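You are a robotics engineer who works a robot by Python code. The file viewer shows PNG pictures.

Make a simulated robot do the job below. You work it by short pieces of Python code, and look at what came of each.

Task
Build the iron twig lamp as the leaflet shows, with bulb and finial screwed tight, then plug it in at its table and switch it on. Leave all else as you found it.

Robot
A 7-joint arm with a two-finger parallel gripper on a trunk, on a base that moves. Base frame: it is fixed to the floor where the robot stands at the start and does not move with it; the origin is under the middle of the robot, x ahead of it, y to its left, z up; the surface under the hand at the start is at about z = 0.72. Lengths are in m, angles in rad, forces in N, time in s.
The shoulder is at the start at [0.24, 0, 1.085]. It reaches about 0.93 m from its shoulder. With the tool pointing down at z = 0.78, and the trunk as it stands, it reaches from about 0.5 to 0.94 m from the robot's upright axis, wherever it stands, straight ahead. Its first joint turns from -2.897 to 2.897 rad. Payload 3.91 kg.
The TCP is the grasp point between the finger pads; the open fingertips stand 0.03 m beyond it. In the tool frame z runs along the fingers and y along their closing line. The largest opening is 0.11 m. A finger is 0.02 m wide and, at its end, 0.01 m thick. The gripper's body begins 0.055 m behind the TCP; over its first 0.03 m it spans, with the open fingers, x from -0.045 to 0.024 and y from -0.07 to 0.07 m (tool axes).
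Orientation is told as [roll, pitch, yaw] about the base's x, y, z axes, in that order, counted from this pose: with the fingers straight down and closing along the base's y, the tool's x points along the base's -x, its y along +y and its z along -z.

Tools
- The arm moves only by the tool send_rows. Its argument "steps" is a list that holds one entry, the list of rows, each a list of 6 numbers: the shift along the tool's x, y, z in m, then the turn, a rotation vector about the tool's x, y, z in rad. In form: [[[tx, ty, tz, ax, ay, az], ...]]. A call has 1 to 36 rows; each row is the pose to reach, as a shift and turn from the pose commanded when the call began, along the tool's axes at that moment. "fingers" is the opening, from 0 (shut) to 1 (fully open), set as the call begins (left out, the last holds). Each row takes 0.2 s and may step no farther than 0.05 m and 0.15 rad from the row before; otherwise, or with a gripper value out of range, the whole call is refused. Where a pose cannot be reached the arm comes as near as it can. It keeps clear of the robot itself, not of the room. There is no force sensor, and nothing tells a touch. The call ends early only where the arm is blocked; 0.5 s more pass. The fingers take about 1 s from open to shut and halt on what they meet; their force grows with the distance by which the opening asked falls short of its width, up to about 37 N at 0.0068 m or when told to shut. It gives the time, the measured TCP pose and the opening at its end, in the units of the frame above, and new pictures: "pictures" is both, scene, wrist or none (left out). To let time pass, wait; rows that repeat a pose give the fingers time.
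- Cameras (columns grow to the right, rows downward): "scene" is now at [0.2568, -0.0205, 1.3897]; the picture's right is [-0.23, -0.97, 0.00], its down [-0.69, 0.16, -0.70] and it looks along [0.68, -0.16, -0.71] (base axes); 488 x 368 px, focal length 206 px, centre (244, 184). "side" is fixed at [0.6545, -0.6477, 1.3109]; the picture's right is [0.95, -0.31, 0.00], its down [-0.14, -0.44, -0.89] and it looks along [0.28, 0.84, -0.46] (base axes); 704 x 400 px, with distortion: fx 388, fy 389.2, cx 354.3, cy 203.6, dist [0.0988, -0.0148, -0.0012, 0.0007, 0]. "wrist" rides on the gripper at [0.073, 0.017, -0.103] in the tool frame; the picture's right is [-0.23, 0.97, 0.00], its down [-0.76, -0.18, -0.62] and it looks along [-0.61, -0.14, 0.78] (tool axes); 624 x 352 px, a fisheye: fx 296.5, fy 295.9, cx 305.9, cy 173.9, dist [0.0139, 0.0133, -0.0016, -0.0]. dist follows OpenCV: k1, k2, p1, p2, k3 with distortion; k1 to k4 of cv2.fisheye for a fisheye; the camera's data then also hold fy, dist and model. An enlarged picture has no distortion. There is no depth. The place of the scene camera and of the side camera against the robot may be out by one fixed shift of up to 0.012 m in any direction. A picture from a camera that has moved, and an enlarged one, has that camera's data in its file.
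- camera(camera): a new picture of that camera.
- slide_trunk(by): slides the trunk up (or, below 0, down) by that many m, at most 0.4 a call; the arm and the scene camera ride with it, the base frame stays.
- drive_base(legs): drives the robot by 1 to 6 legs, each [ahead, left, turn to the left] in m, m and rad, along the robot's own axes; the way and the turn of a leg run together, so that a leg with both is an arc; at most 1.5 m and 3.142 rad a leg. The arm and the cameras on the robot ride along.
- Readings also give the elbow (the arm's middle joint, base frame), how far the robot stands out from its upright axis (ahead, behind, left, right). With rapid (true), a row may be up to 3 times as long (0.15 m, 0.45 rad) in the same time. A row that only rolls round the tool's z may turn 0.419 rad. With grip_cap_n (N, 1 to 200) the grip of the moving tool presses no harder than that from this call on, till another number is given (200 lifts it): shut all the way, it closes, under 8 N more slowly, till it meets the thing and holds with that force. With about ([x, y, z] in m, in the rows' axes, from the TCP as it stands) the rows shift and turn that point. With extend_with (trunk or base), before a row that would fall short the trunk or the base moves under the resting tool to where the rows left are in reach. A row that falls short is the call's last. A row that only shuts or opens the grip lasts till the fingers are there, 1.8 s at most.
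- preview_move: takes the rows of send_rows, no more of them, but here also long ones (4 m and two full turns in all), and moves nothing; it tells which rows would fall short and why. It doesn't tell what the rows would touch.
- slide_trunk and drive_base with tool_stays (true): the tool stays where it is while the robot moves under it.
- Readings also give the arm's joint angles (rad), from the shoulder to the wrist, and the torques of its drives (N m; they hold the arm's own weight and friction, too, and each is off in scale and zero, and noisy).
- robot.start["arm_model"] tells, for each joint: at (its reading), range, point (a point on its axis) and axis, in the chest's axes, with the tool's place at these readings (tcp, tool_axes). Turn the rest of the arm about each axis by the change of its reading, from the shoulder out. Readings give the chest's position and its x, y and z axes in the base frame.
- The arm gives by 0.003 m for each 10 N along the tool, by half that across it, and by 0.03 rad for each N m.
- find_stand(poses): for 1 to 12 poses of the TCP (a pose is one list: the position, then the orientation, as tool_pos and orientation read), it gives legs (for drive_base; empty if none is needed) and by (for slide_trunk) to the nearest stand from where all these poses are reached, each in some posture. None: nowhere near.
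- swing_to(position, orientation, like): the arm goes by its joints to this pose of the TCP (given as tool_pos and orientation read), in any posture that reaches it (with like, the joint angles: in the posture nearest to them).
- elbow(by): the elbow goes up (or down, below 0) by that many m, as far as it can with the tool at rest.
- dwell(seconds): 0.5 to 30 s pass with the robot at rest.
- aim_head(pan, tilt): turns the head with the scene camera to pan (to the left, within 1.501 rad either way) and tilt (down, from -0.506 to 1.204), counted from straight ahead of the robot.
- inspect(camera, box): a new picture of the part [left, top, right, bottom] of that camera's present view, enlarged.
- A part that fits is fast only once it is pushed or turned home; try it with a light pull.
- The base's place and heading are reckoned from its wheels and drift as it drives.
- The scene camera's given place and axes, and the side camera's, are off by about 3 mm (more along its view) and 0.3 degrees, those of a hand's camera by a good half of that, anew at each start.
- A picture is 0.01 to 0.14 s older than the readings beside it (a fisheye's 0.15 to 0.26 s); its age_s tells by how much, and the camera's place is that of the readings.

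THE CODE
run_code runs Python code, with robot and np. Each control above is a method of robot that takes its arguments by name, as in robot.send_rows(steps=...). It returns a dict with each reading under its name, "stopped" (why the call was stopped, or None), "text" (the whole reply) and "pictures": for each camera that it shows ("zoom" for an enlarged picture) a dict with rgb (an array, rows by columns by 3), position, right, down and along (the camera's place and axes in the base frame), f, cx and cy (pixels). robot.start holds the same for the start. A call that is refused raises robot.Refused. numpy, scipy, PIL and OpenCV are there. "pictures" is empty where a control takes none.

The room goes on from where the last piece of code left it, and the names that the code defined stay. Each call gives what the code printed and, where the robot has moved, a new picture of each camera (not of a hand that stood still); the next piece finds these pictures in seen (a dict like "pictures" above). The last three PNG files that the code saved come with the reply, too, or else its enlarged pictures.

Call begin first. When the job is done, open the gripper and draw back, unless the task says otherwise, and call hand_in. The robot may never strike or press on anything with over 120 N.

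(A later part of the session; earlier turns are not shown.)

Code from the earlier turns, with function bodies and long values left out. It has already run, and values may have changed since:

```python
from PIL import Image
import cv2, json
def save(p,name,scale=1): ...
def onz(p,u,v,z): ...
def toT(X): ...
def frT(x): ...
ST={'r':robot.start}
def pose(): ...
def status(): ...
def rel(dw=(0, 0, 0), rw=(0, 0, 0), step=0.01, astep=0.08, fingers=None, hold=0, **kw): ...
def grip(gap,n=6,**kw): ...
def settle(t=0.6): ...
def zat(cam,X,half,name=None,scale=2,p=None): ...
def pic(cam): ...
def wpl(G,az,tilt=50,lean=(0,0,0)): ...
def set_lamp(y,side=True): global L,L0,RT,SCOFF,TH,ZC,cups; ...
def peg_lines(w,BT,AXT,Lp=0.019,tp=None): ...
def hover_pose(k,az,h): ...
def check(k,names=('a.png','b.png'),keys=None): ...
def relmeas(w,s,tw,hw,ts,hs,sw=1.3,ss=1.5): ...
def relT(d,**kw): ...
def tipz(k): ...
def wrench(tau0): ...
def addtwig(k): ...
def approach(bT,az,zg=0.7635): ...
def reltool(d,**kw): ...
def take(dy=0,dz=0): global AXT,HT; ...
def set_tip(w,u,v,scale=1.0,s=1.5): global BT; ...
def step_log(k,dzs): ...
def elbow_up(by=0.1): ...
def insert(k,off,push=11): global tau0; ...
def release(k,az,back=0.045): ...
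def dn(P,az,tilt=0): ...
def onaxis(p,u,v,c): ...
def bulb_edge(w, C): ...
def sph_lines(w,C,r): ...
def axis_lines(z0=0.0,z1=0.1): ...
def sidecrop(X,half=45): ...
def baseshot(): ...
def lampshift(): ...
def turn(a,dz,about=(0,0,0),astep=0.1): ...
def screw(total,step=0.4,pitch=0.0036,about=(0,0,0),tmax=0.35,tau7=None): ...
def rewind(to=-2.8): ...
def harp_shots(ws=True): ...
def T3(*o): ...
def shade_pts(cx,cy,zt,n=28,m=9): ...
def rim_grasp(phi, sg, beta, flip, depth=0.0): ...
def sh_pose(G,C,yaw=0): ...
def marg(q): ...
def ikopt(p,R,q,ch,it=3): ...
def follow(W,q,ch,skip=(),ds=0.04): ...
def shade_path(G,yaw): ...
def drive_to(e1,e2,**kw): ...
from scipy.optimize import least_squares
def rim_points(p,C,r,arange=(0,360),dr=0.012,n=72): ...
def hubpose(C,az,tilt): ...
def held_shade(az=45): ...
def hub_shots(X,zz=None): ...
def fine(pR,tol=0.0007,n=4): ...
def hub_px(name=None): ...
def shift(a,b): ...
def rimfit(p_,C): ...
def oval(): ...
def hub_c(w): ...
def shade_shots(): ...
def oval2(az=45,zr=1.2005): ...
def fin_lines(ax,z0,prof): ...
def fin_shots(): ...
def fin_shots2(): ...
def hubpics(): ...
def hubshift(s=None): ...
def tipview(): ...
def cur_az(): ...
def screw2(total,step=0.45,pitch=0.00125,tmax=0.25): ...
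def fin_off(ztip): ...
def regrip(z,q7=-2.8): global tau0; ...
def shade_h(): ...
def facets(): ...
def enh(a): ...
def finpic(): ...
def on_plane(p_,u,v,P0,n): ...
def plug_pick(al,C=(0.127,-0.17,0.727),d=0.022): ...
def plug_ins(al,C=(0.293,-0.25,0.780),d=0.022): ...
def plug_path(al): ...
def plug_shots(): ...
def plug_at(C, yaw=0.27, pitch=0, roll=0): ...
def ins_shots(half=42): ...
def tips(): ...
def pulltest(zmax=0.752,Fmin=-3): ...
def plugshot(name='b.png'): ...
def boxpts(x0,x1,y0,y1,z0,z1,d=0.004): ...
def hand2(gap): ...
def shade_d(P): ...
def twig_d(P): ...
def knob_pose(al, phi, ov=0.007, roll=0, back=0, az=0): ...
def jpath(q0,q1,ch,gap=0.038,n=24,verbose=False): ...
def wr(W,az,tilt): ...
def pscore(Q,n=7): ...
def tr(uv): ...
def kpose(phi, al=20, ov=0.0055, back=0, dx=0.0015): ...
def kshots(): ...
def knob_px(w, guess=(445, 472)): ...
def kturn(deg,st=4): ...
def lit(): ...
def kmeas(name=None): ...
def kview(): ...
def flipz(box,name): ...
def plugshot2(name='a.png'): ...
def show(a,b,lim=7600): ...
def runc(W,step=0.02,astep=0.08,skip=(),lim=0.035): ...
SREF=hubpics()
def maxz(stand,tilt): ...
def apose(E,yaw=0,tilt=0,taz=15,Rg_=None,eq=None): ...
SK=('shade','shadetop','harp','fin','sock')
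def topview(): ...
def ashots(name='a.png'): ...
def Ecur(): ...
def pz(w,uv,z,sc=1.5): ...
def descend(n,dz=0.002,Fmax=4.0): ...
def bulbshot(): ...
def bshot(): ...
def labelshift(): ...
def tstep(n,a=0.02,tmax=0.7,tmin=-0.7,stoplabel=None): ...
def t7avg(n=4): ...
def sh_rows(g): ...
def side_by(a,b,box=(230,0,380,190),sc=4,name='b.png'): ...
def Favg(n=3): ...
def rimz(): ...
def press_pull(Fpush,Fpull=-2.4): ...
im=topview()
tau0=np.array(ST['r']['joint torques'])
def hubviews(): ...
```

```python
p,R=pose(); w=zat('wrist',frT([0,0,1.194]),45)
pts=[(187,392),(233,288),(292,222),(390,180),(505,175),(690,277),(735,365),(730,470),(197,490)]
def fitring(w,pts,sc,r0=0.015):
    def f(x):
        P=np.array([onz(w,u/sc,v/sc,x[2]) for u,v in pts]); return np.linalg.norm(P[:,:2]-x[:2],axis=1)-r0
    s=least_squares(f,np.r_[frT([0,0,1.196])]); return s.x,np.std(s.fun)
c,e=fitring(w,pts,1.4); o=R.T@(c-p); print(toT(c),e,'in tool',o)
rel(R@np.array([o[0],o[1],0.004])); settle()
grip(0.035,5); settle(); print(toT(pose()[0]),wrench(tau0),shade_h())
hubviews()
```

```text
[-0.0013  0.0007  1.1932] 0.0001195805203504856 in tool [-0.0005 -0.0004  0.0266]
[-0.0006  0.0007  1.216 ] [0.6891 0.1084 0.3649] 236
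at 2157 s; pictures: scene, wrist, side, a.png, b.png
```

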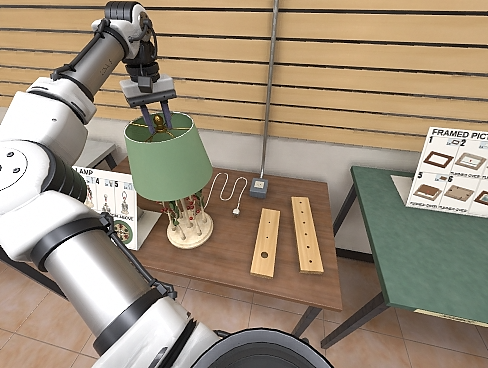

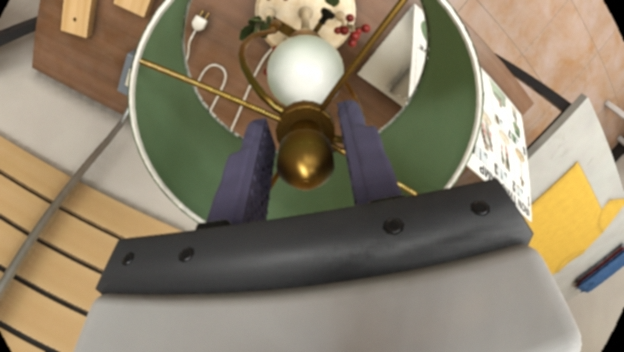

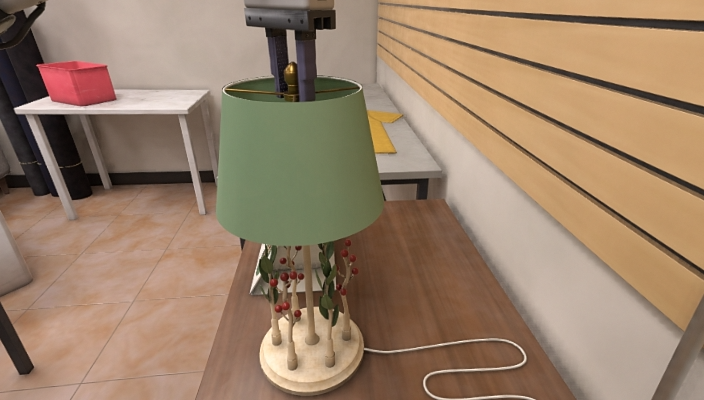

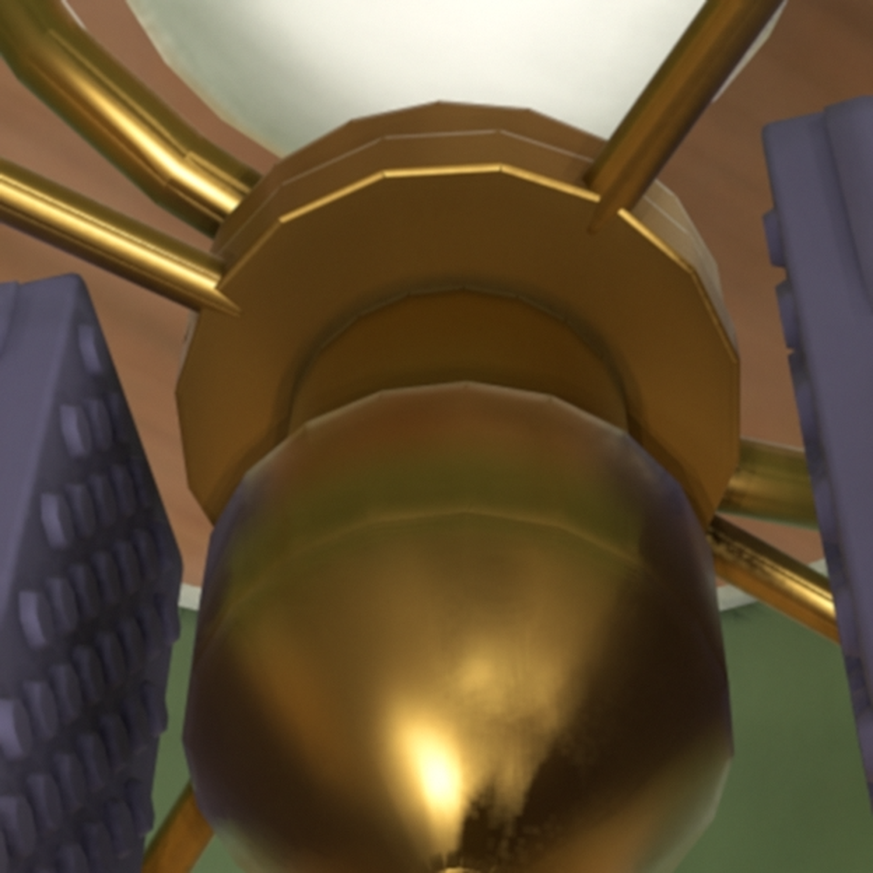

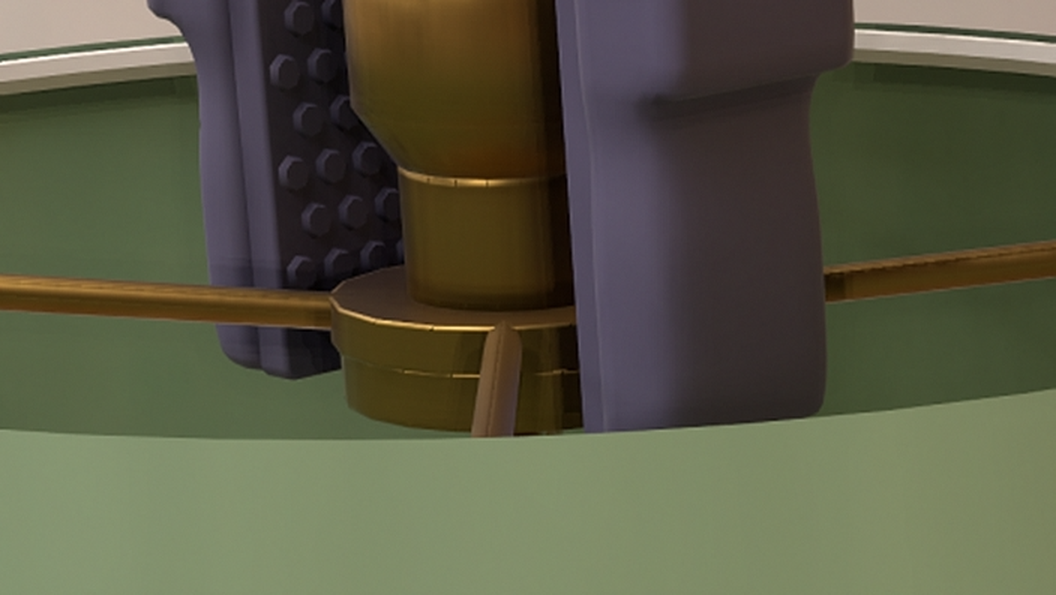

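```python
reltool([0,-0.0003,0])
tau0=np.array(ST['r']['joint torques'])
grip(0,8,grip_cap_n=22); settle(); print(ST['r']['finger_gap'],toT(pose()[0]),wrench(tau0),shade_h())
def hubz():
    z=robot.inspect(camera='side',box=[262,60,330,98])['pictures']['zoom']['rgb']; return z
HZ0=hubz()
def finshift():
    A=cv2.cvtColor(HZ0,cv2.COLOR_RGB2GRAY).astype(np.float32); B=cv2.cvtColor(hubz(),cv2.COLOR_RGB2GRAY).astype(np.float32)
    x0,x1,y0,y1=225,350,225,345
    r=cv2.matchTemplate(B[y0-60:y1+40,x0-40:x1+40],A[y0:y1,x0:x1],cv2.TM_CCOEFF_NORMED); y,x=np.unravel_index(r.argmax(),r.shape)
    return int(x-40),int(y-60),round(float(r.max()),2)
for i in range(10):
    relT([0,0,-0.0012]); F=wrench(tau0); print('dn',toT(pose()[0]),np.round(F,1),shade_h(),finshift())
    if F[2]>14: break
im=HZ0.copy(); cv2.rectangle(im,(225,225),(350,345),(255,0,0),1); Image.fromarray(np.vstack([im,hubz()])).save('c.png')
```

```text
0.0295 [-0.0007  0.0008  1.2162] [-3.6461 -0.9222 -0.9464] 237
dn [-0.0007  0.0007  1.2162] [1.1 1.6 2.8] 235 (-1, 0, 0.98)
dn [-0.0007  0.0006  1.2162] [-2.1  1.7  5. ] 228 (0, 1, 0.98)
dn [-0.0008  0.0006  1.2161] [0.7 0.7 7.8] 225 (-1, 2, 0.98)
dn [-0.0009  0.0005  1.2161] [ 4.8  4.2 10.1] 226 (-1, 2, 0.98)
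dn [-0.0009  0.0006  1.2161] [ 2.9  2.3 11.5] 225 (-1, 2, 0.98)
dn [-0.0009  0.0006  1.2161] [ 4.6  2.7 13.9] 225 (-1, 2, 0.98)
dn [-0.0016 -0.0005  1.2146] [ 4.1  3.2 16.3] 225 (-1, 2, 0.96)
at 2168 s; pictures: scene, wrist, side, c.png
```

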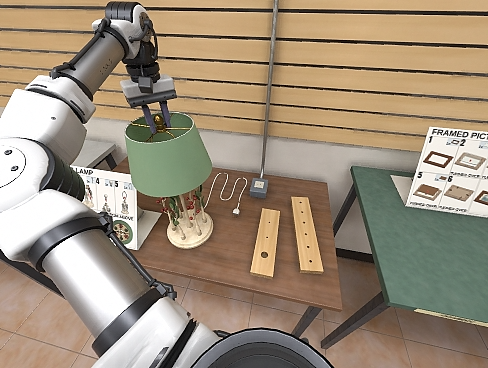

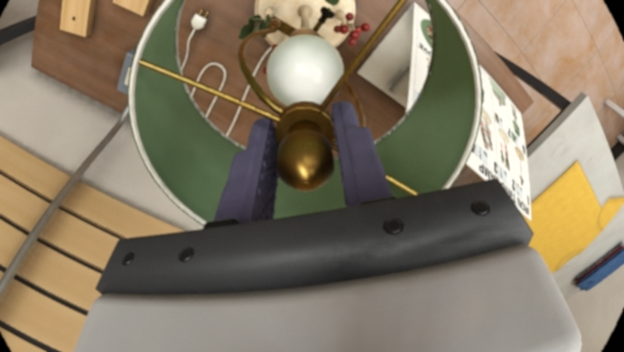

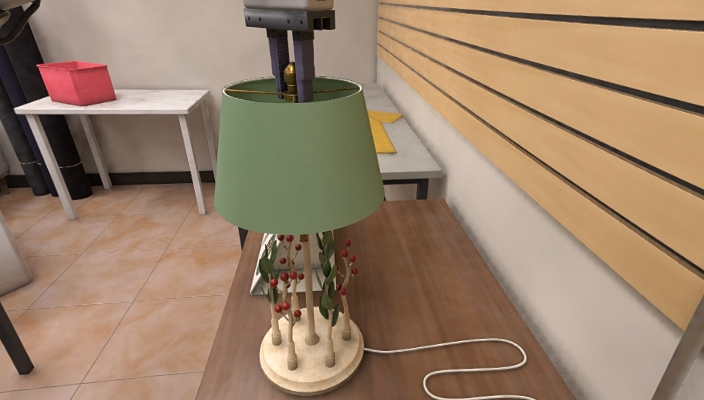

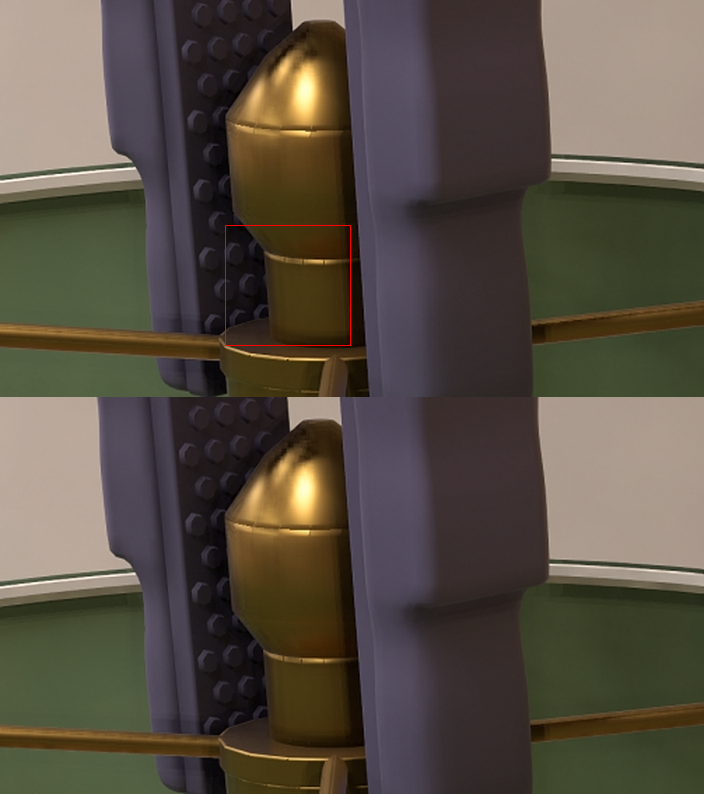

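```python
def pull2(Fpull=-4.3):
    F=wrench(tau0)
    for i in range(24):
        dz=0.002 if F[2]>7 else 0.001 if F[2]>0.5 else 0.0005
        relT([0,0,dz]); F=Favg(2); fs=finshift(); print('up',toT(pose()[0]),np.round(F,1),shade_h(),fs)
        if F[2]<Fpull or fs[1]<-7: break
pull2()
```

```text
up [-0.0015 -0.0005  1.2145] [ 0.9  1.3 11.1] 226 (0, 2, 0.95)
up [-0.0015 -0.0005  1.2145] [-1.4  0.1  7.2] 225 (0, 2, 0.95)
up [-0.0015 -0.0005  1.2145] [1.4 0.8 3.9] 225 (0, 2, 0.95)
up [-0.0015 -0.0005  1.2145] [ 0.3 -0.2  2.5] 225 (0, 2, 0.95)
up [-0.0015 -0.0004  1.2146] [-1.  -0.5  0.5] 237 (-1, 0, 0.95)
up [-0.0013 -0.0003  1.2146] [-2.1 -0.3 -2.4] 237 (0, 0, 0.96)
up [-0.0013 -0.0003  1.2146] [-2.3 -0.4 -2.3] 237 (0, 0, 0.96)
up [-0.0012 -0.0003  1.2146] [-3.5 -1.3 -2.6] 237 (0, 0, 0.95)
up [-0.0012 -0.0003  1.2146] [-2.7 -0.7 -2.5] 237 (0, 0, 0.95)
up [-0.0013 -0.0003  1.2146] [-2.1 -1.2 -5.3] 234 (0, 0, 0.94)
at 2183 s; pictures: scene, wrist, side, 4314_zoom.png, 4319_zoom.png, 4324_zoom.png
```

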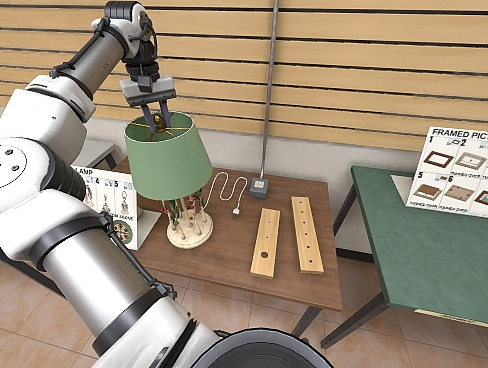

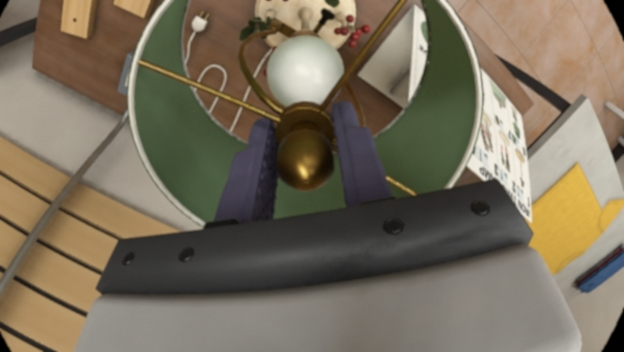

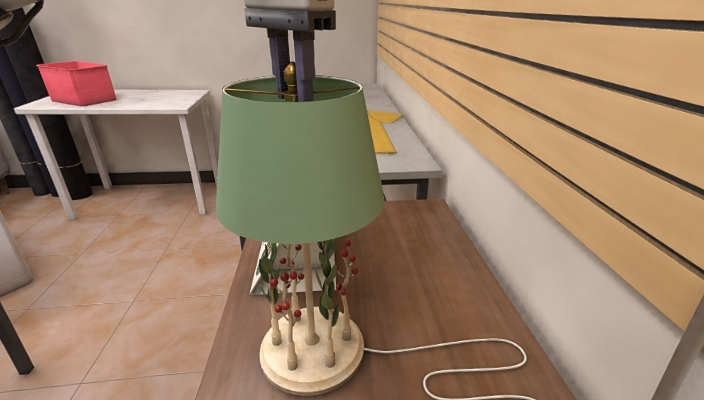

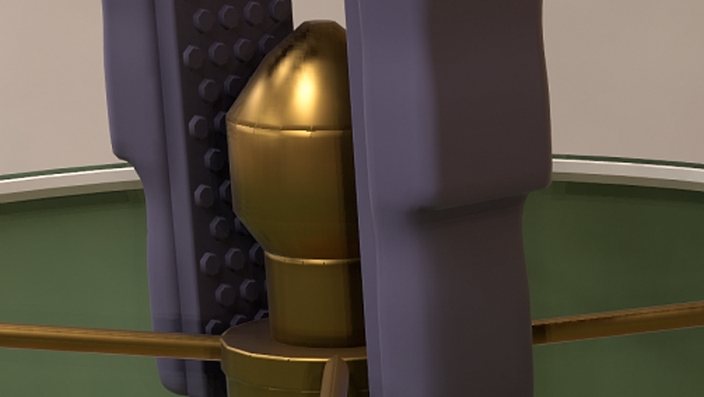

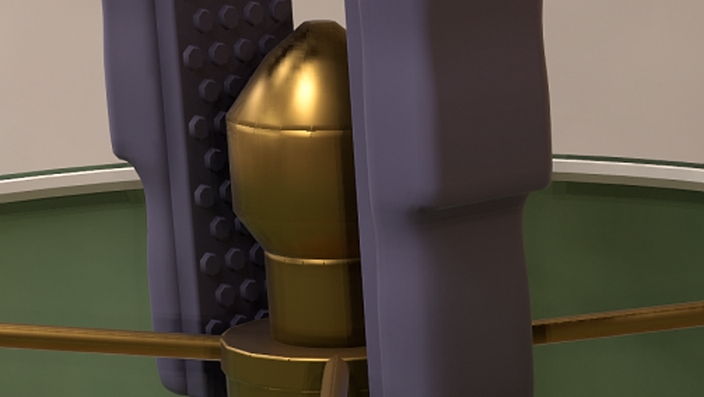

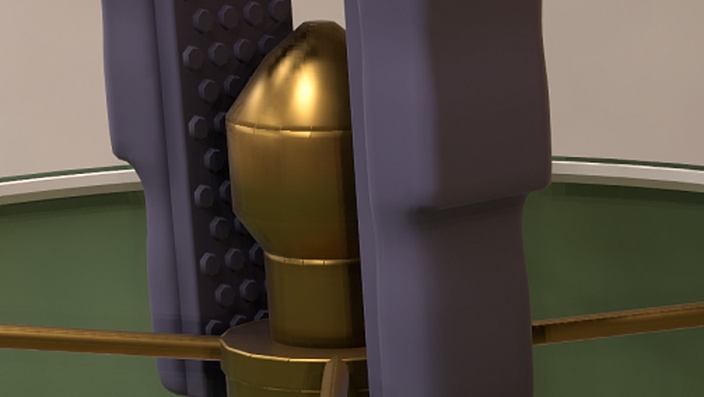

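```python
for i in range(6):
    relT([0.0002,0,-0.001]); F=wrench(tau0); print(toT(pose()[0]),np.round(F,1),shade_h(),finshift())
    if F[2]>0.8: break
grip(0.044,6,grip_cap_n=200); settle(); print(shade_h(),finshift())
relT([0,0,0.02],step=0.005); relT([0,0,0.035],step=0.01); status()
s=hubpics(); print(hubshift(s),shade_h(),lampshift())
Image.fromarray(np.vstack([SREF['rgb'],s['rgb']])).resize((1056,1191),Image.LANCZOS).save('a.png')
```

```text
[-0.0013 -0.0003  1.2145] [-2.2 -1.  -7.6] 230 (0, 1, 0.95)
[-0.0011 -0.0003  1.2145] [-3.6 -1.3 -6.4] 226 (2, 1, 0.95)
[-0.0011 -0.0003  1.2145] [-5.  -2.  -4.6] 226 (1, 2, 0.95)
[-0.0012 -0.0003  1.2146] [-5.5 -1.9 -2.4] 236 (1, 0, 0.95)
[-0.0012 -0.0003  1.2146] [-2.9 -0.1 -0.7] 237 (1, 0, 0.95)
[-0.0012 -0.0003  1.2146] [-3.4 -0.3 -0.4] 237 (1, 0, 0.95)
237 (0, 0, 0.92)
t 2195.6 T [ 0.0005 -0.0002  1.2683] z_tool(T) [-0.0014 -0.     -1.    ] x_tool(T) [-0.6963 -0.7177  0.001 ] gap 0.0448 
 q [-1.162, 1.993, 1.347, 0.99, -1.824, -1.976, -0.719] tau [-0.31, 18.76, -7.0, -1.35, 0.0, 0.06, -0.08] elbowT [-0.3221 -0.0598  1.323 ] chest z 1.1688
(53, -138) 237 [(0, 0), (0, 0), (0, 0)]
at 2196 s; pictures: scene, wrist, side, a.png
```

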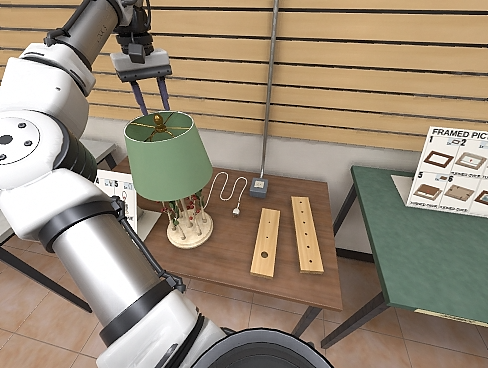

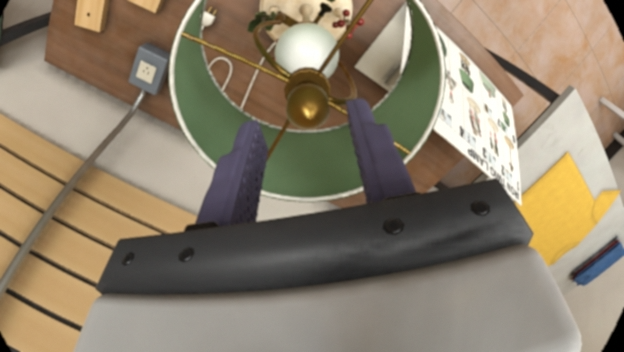

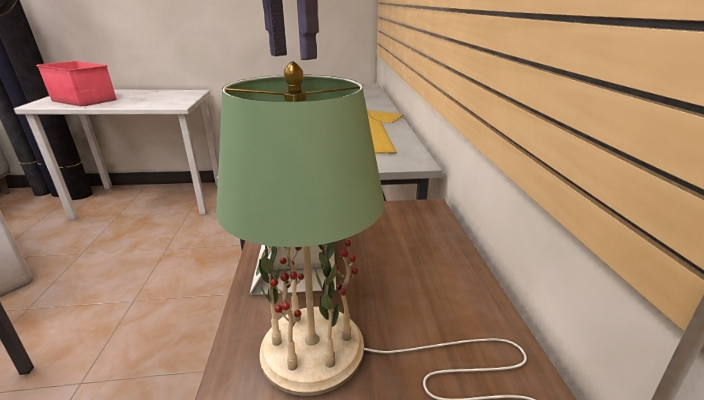

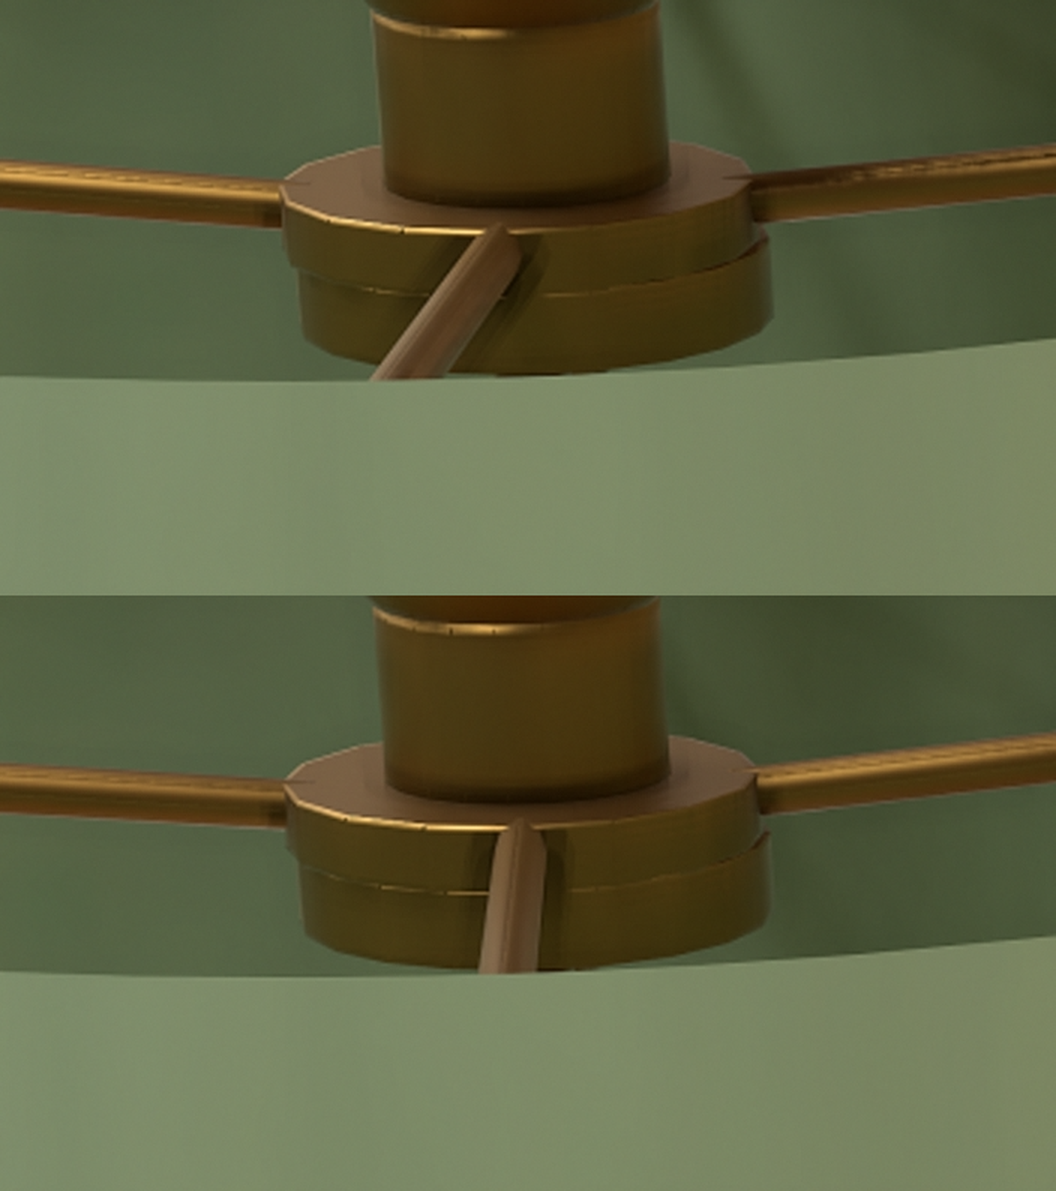

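```python
runc([dn([-0.0005,0,1.262],2)],step=0.006,astep=0.1,skip=SK)
grip(0.035,4)
runc([dn([-0.0005,0,1.231],2)],step=0.005,astep=0.05,skip=SK)
tau0=np.array(ST['r']['joint torques'])
hubviews(); print(shade_h())
```

```text
t 2198.1 T [-0.0002  0.0011  1.2617] z_tool(T) [ 0.    -0.001 -1.   ] x_tool(T) [-0.9991 -0.0436  0.    ] gap 0.0448 
 q [-1.171, 1.946, 1.288, 1.023, -1.766, -1.995, 0.019] tau [-0.05, 19.38, -7.21, -0.96, -0.04, 0.05, 0.02] elbowT [-0.3243 -0.0533  1.311 ] chest z 1.1704
(np.float64(0.19027172514784704), 'bulb')
t 2201.9 T [0.0004 0.0001 1.23  ] z_tool(T) [ 0.001  0.    -1.   ] x_tool(T) [-0.9994 -0.0336 -0.001 ] gap 0.0346 
 q [-1.206, 1.904, 1.306, 1.107, -1.766, -1.948, -0.009] tau [0.01, 19.29, -7.59, -1.04, -0.04, 0.08, -0.06] elbowT [-0.3344 -0.0439  1.2953] chest z 1.1704
(np.float64(0.1594709579982644), 'bulb')
237
at 2202 s; pictures: scene, wrist, side, a.png, b.png
```

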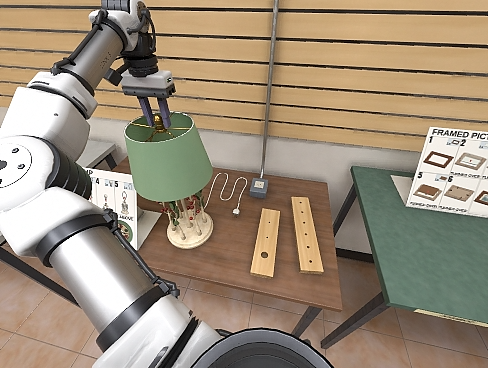

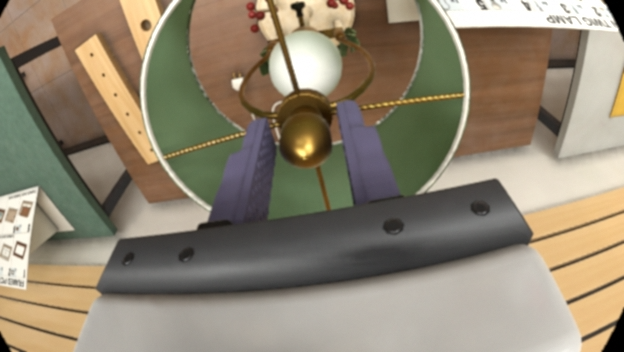

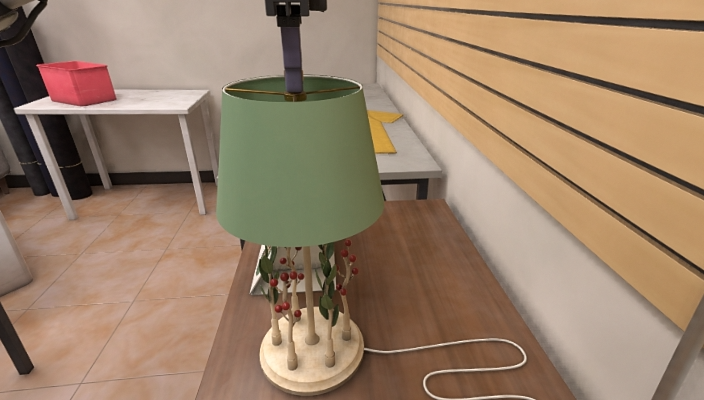

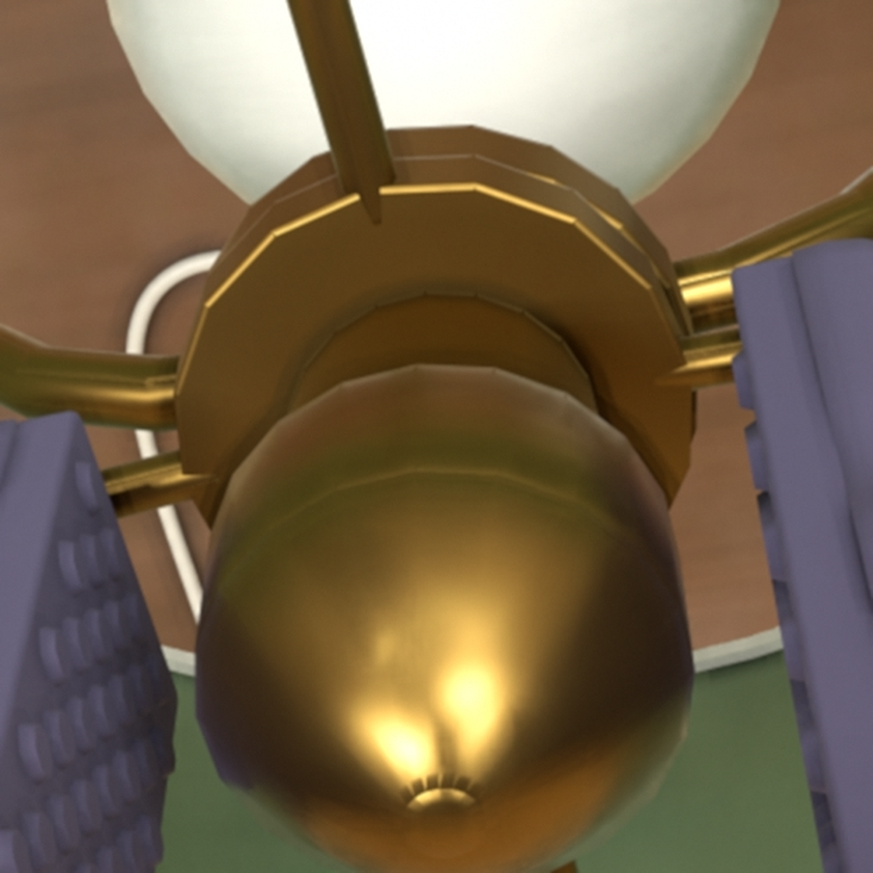

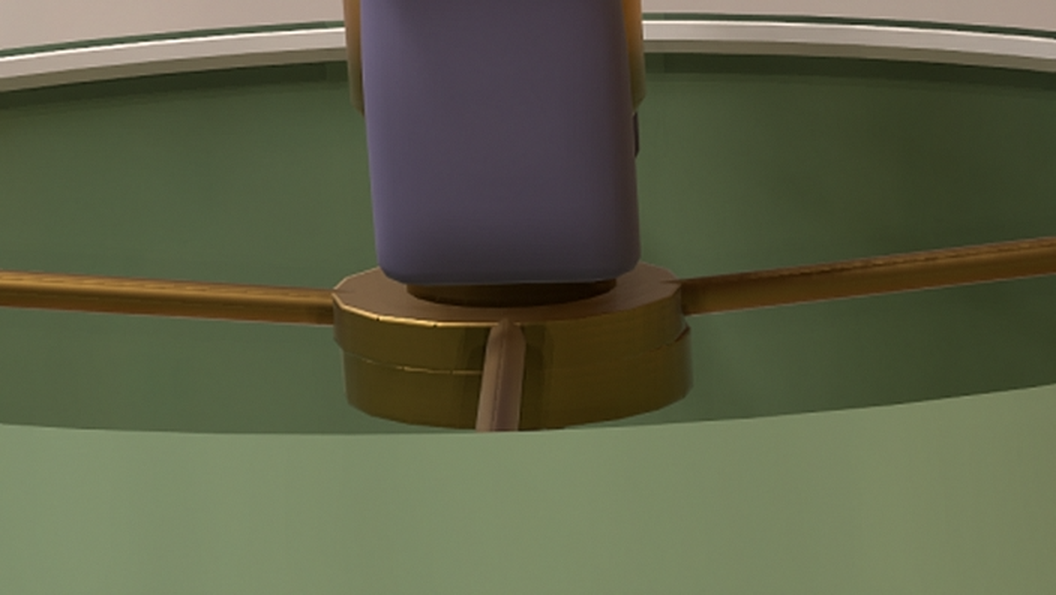

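```python
before=robot.inspect(camera='side',box=[270,84,320,112])['pictures']['zoom']['rgb']
for i in range(12):
    relT([0,0,-0.0015]); F=wrench(tau0); print(toT(pose()[0]),np.round(F,1),shade_h())
    if F[2]>10: break
relT([0,0,0.004],step=0.002); relT([0,0,0.008],step=0.003); relT([0,0,0.04],step=0.01); settle(1)
after=robot.inspect(camera='side',box=[270,84,320,112])['pictures']['zoom']['rgb']
print(shade_h(),lampshift()); status()
Image.fromarray(np.vstack([s['rgb'],after])).resize((1056,1191),Image.LANCZOS).save('a.png')
```

```text
[-0.0008 -0.0014  1.2294] [-2.8 -2.5 -0.6] 237
[ 0.     -0.0011  1.227 ] [-2.5 -2.2 -0.6] 237
[-0.0002  0.0003  1.2257] [ 1.3 -0.4  0.7] 236
[ 0.0008 -0.0001  1.2262] [0.8 0.5 3.5] 230
[ 0.0007 -0.0002  1.2258] [1.5 0.6 4.4] 225
[-0.0006 -0.0006  1.2242] [ 0.1 -0.7  5.9] 222
[-0.0007 -0.0006  1.2238] [0.1 0.8 9.6] 216
[-0.0003 -0.001   1.2246] [ 4.   1.4 10.5] 212
230 [(0, 0), (0, 0), (0, 0)]
t 2215.6 T [ 0.0008 -0.0033  1.2705] z_tool(T) [-0.001 -0.    -1.   ] x_tool(T) [-0.9995 -0.0316  0.001 ] gap 0.0345 
 q [-1.159, 1.965, 1.293, 0.997, -1.777, -2.005, 0.037] tau [-0.11, 19.03, -6.91, -1.11, -0.02, 0.09, -0.02] elbowT [-0.3227 -0.06    1.3171] chest z 1.1697
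at 2216 s; pictures: scene, wrist, side, a.png
```

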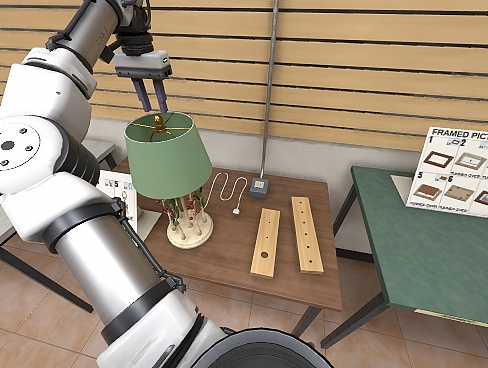

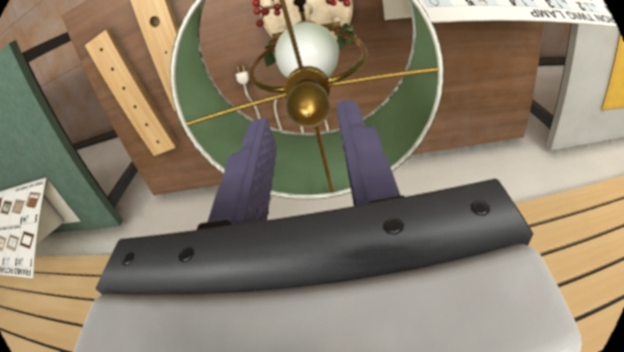

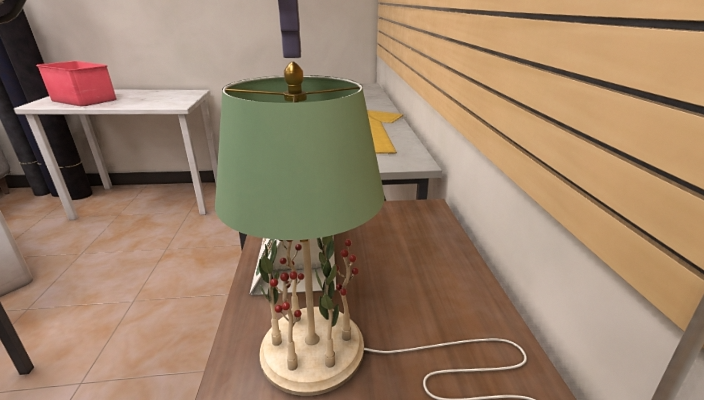

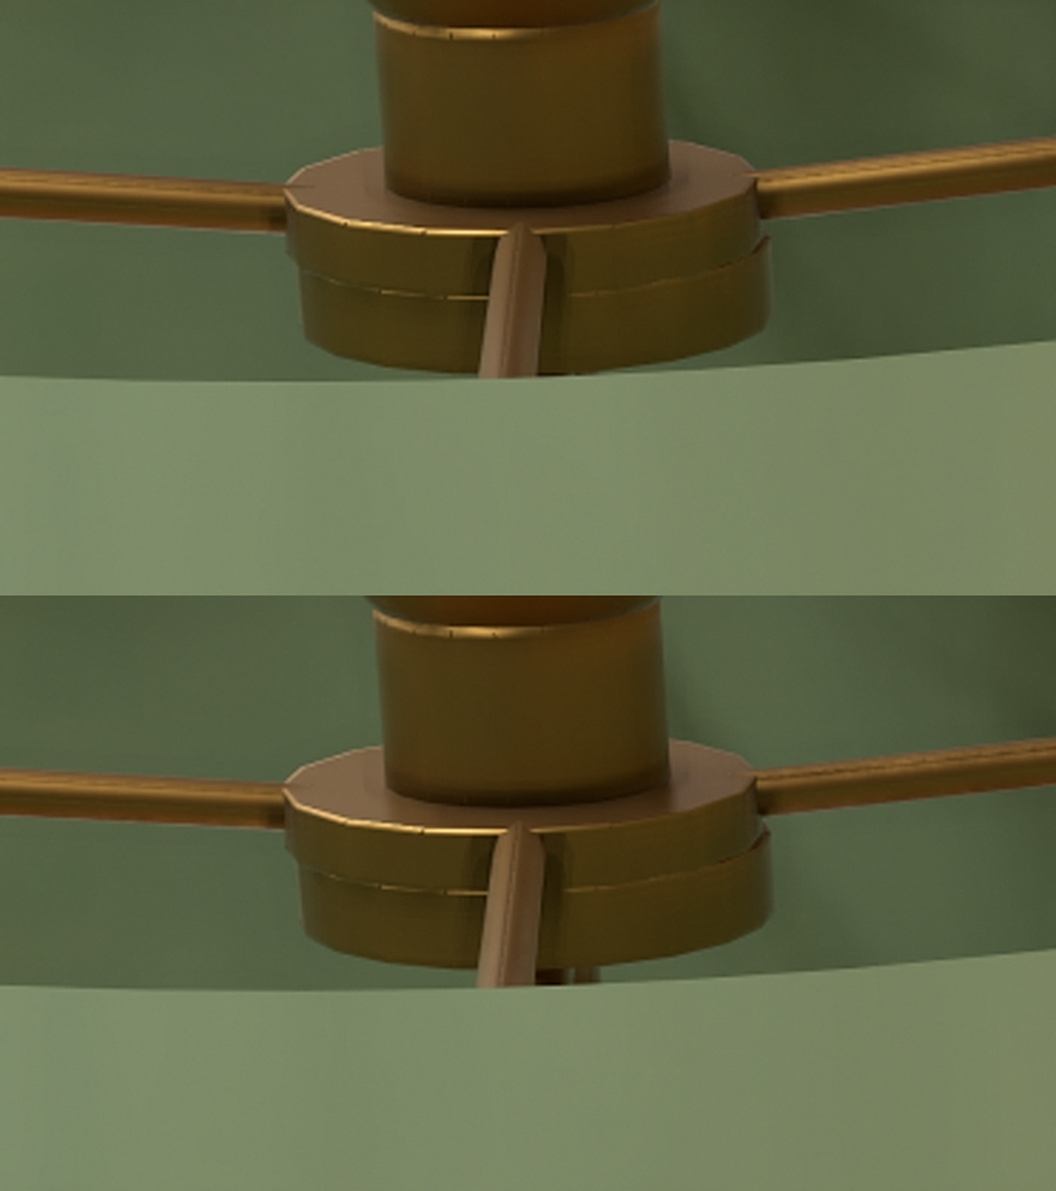

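```python
for t in (2,5,10,20):
    settle(t); print(ST['r']['time'],shade_h())
after2=robot.inspect(camera='side',box=[270,84,320,112])['pictures']['zoom']['rgb']
Image.fromarray(np.vstack([after,after2])).resize((1056,1191),Image.LANCZOS).save('a.png')
```

```text
2217.6 230
2222.6 230
2232.6 230
2252.6 230
at 2253 s; pictures: scene, wrist, side, a.png
```

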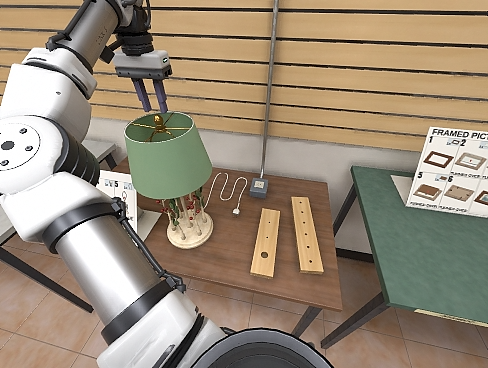

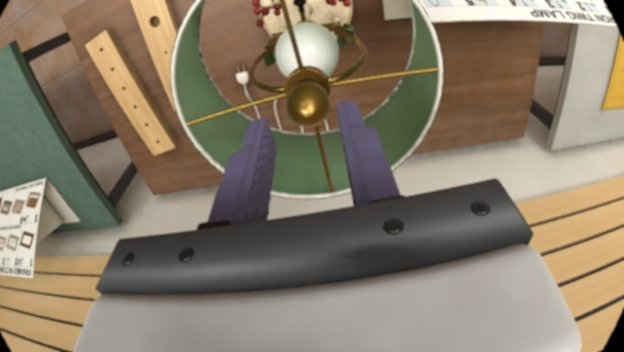

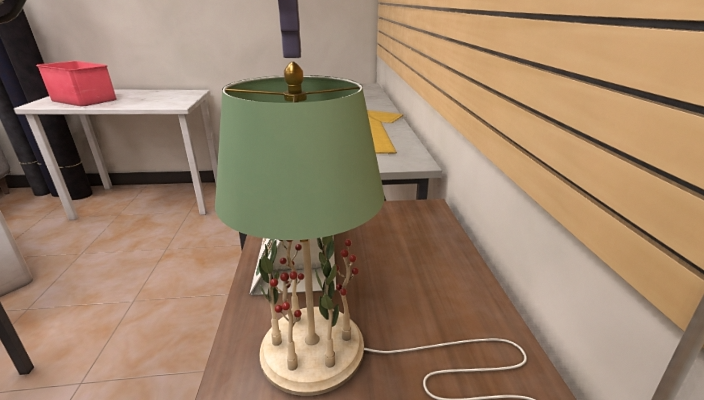

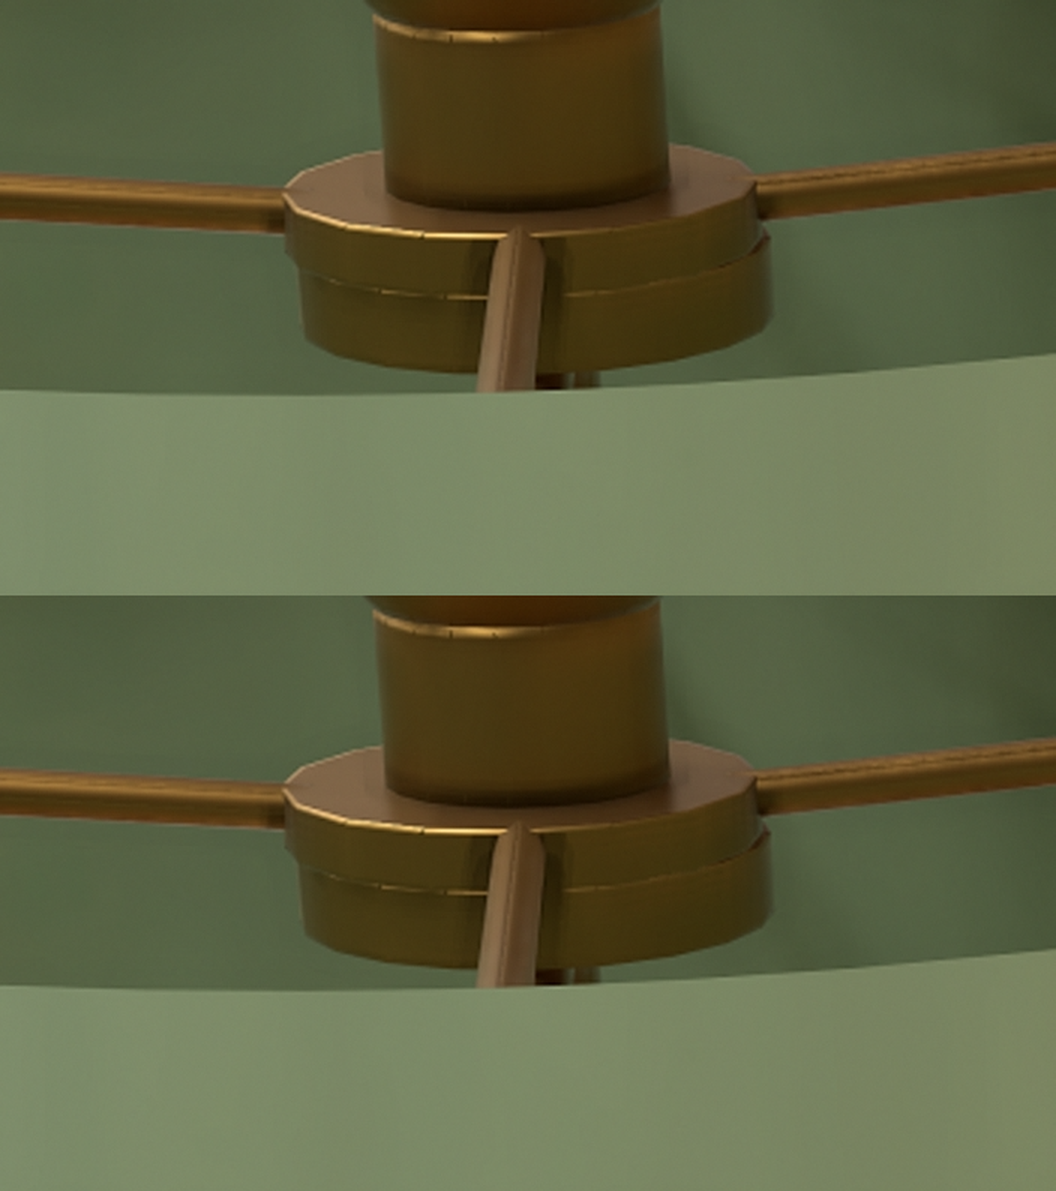

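```python
show(124,140)
```

```text
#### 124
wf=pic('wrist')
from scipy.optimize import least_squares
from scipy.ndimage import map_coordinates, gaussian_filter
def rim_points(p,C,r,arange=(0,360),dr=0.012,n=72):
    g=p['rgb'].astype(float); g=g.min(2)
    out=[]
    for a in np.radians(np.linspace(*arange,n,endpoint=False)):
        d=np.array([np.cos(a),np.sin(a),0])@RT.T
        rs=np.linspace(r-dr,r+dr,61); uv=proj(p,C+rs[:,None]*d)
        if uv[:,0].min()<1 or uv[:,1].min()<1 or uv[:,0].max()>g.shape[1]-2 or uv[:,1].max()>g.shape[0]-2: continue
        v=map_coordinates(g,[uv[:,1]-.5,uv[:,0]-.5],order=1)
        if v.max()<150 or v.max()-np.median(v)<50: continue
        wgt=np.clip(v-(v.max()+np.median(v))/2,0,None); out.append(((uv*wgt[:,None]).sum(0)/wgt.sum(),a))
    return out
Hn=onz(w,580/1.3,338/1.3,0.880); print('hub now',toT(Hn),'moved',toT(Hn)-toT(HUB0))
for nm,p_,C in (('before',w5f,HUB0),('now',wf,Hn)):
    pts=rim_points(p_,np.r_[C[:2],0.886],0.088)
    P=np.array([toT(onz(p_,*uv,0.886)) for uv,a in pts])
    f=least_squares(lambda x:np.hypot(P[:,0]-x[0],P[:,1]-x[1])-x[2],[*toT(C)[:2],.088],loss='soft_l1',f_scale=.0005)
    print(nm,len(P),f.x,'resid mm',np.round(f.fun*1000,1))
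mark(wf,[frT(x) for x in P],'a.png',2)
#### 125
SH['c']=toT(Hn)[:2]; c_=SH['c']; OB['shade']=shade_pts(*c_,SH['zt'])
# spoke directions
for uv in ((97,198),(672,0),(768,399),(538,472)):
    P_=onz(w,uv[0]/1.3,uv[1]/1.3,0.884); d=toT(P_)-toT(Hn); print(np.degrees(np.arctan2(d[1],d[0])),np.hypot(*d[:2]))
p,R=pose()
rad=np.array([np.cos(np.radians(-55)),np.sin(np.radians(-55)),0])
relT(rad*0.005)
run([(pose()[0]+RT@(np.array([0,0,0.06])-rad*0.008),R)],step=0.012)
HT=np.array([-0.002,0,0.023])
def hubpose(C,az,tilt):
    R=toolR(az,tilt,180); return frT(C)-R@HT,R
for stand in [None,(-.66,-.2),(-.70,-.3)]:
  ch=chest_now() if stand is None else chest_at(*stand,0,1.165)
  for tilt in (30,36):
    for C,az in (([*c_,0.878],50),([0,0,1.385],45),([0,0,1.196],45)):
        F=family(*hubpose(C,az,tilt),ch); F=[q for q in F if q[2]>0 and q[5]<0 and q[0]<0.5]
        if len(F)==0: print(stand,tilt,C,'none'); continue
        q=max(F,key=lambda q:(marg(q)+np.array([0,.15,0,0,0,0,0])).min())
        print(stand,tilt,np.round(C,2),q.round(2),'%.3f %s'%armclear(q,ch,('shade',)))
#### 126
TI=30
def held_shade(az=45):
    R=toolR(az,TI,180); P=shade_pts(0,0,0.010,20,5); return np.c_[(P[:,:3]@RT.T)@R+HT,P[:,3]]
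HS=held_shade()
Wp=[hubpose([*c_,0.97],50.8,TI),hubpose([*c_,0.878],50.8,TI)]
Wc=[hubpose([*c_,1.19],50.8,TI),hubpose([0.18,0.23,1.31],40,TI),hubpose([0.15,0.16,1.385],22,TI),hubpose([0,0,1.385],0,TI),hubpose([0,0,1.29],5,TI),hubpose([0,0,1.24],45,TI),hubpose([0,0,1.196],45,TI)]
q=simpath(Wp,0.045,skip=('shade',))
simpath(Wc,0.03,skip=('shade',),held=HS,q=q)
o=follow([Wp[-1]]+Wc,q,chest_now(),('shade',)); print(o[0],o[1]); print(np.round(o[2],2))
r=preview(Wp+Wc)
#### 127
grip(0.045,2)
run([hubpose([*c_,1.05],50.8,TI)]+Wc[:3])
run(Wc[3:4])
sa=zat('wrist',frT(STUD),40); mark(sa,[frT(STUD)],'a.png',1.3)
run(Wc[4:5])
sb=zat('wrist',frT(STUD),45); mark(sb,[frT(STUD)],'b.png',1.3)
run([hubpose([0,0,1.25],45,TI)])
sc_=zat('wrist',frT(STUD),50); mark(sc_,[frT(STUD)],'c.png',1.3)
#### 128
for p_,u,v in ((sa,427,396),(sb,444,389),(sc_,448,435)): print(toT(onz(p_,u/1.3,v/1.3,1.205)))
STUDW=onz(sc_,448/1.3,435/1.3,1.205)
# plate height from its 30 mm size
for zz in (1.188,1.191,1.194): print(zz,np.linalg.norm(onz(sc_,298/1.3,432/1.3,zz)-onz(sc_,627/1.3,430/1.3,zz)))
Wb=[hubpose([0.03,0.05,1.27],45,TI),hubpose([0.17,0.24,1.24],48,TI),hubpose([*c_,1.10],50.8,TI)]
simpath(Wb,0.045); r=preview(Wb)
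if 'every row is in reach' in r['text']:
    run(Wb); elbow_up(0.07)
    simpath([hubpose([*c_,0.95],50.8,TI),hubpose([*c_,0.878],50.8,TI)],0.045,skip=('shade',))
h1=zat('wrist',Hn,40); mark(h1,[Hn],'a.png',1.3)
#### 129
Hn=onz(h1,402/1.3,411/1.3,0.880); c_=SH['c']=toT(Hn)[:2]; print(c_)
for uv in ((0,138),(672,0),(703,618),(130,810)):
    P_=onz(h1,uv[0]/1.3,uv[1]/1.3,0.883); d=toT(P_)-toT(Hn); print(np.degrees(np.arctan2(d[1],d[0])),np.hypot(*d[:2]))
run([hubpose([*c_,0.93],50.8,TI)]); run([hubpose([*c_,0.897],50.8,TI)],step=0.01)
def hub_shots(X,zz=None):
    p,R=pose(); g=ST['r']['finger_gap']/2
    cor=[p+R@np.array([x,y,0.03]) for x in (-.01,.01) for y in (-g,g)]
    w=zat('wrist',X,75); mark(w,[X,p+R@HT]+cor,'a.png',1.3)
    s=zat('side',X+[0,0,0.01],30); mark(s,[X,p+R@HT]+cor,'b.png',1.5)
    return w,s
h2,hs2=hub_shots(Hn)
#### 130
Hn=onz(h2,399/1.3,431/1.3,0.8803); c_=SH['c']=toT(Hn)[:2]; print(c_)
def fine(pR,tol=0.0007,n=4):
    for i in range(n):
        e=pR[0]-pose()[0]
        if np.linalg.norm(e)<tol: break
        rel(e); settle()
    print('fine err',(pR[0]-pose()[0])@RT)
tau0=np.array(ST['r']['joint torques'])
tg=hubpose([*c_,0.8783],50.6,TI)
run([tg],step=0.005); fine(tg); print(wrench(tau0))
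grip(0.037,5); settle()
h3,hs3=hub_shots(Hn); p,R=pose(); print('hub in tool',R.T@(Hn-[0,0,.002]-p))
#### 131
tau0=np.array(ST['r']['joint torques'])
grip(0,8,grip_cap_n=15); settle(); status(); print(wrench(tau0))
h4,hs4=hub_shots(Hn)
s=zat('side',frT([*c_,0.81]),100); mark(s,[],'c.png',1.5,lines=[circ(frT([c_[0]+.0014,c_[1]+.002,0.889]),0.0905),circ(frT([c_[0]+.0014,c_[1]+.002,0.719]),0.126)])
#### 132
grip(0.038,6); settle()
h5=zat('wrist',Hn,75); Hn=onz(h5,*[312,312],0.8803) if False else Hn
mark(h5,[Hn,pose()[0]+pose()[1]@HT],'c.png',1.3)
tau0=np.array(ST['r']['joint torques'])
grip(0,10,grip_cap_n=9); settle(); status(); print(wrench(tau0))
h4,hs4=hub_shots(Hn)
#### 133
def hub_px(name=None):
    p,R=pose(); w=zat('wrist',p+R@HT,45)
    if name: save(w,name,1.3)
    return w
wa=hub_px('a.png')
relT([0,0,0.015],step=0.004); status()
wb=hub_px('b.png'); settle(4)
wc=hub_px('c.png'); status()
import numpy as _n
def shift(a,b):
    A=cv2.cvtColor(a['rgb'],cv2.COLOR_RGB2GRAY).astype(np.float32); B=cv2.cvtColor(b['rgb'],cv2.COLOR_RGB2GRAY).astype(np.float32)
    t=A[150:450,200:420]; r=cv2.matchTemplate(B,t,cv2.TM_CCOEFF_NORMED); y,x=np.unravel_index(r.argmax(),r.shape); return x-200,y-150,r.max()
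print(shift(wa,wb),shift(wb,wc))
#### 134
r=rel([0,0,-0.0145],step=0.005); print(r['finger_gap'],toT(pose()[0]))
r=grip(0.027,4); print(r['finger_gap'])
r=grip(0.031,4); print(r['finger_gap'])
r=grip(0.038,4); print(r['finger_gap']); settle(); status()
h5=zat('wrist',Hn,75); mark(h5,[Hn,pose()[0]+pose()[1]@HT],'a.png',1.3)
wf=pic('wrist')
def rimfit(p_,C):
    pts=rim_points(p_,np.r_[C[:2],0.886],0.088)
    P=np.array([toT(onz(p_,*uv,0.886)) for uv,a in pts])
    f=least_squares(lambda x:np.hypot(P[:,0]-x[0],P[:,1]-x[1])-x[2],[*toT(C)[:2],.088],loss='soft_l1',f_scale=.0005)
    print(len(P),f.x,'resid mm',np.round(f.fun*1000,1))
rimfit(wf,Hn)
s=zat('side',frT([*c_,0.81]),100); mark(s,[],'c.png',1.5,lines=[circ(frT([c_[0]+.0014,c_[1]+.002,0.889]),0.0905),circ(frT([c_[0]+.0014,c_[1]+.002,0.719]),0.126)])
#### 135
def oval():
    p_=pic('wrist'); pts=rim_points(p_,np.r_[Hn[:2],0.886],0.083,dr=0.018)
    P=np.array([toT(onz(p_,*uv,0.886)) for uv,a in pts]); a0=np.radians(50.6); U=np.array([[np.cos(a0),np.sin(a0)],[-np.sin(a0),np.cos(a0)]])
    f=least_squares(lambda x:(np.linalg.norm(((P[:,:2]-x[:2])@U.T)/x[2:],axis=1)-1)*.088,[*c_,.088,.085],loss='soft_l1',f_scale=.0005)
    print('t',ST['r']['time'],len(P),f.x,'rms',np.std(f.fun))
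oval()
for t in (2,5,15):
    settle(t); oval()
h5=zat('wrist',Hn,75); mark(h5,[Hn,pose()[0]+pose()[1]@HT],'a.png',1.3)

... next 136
at 2253 s; pictures: none, as the robot has not moved
```

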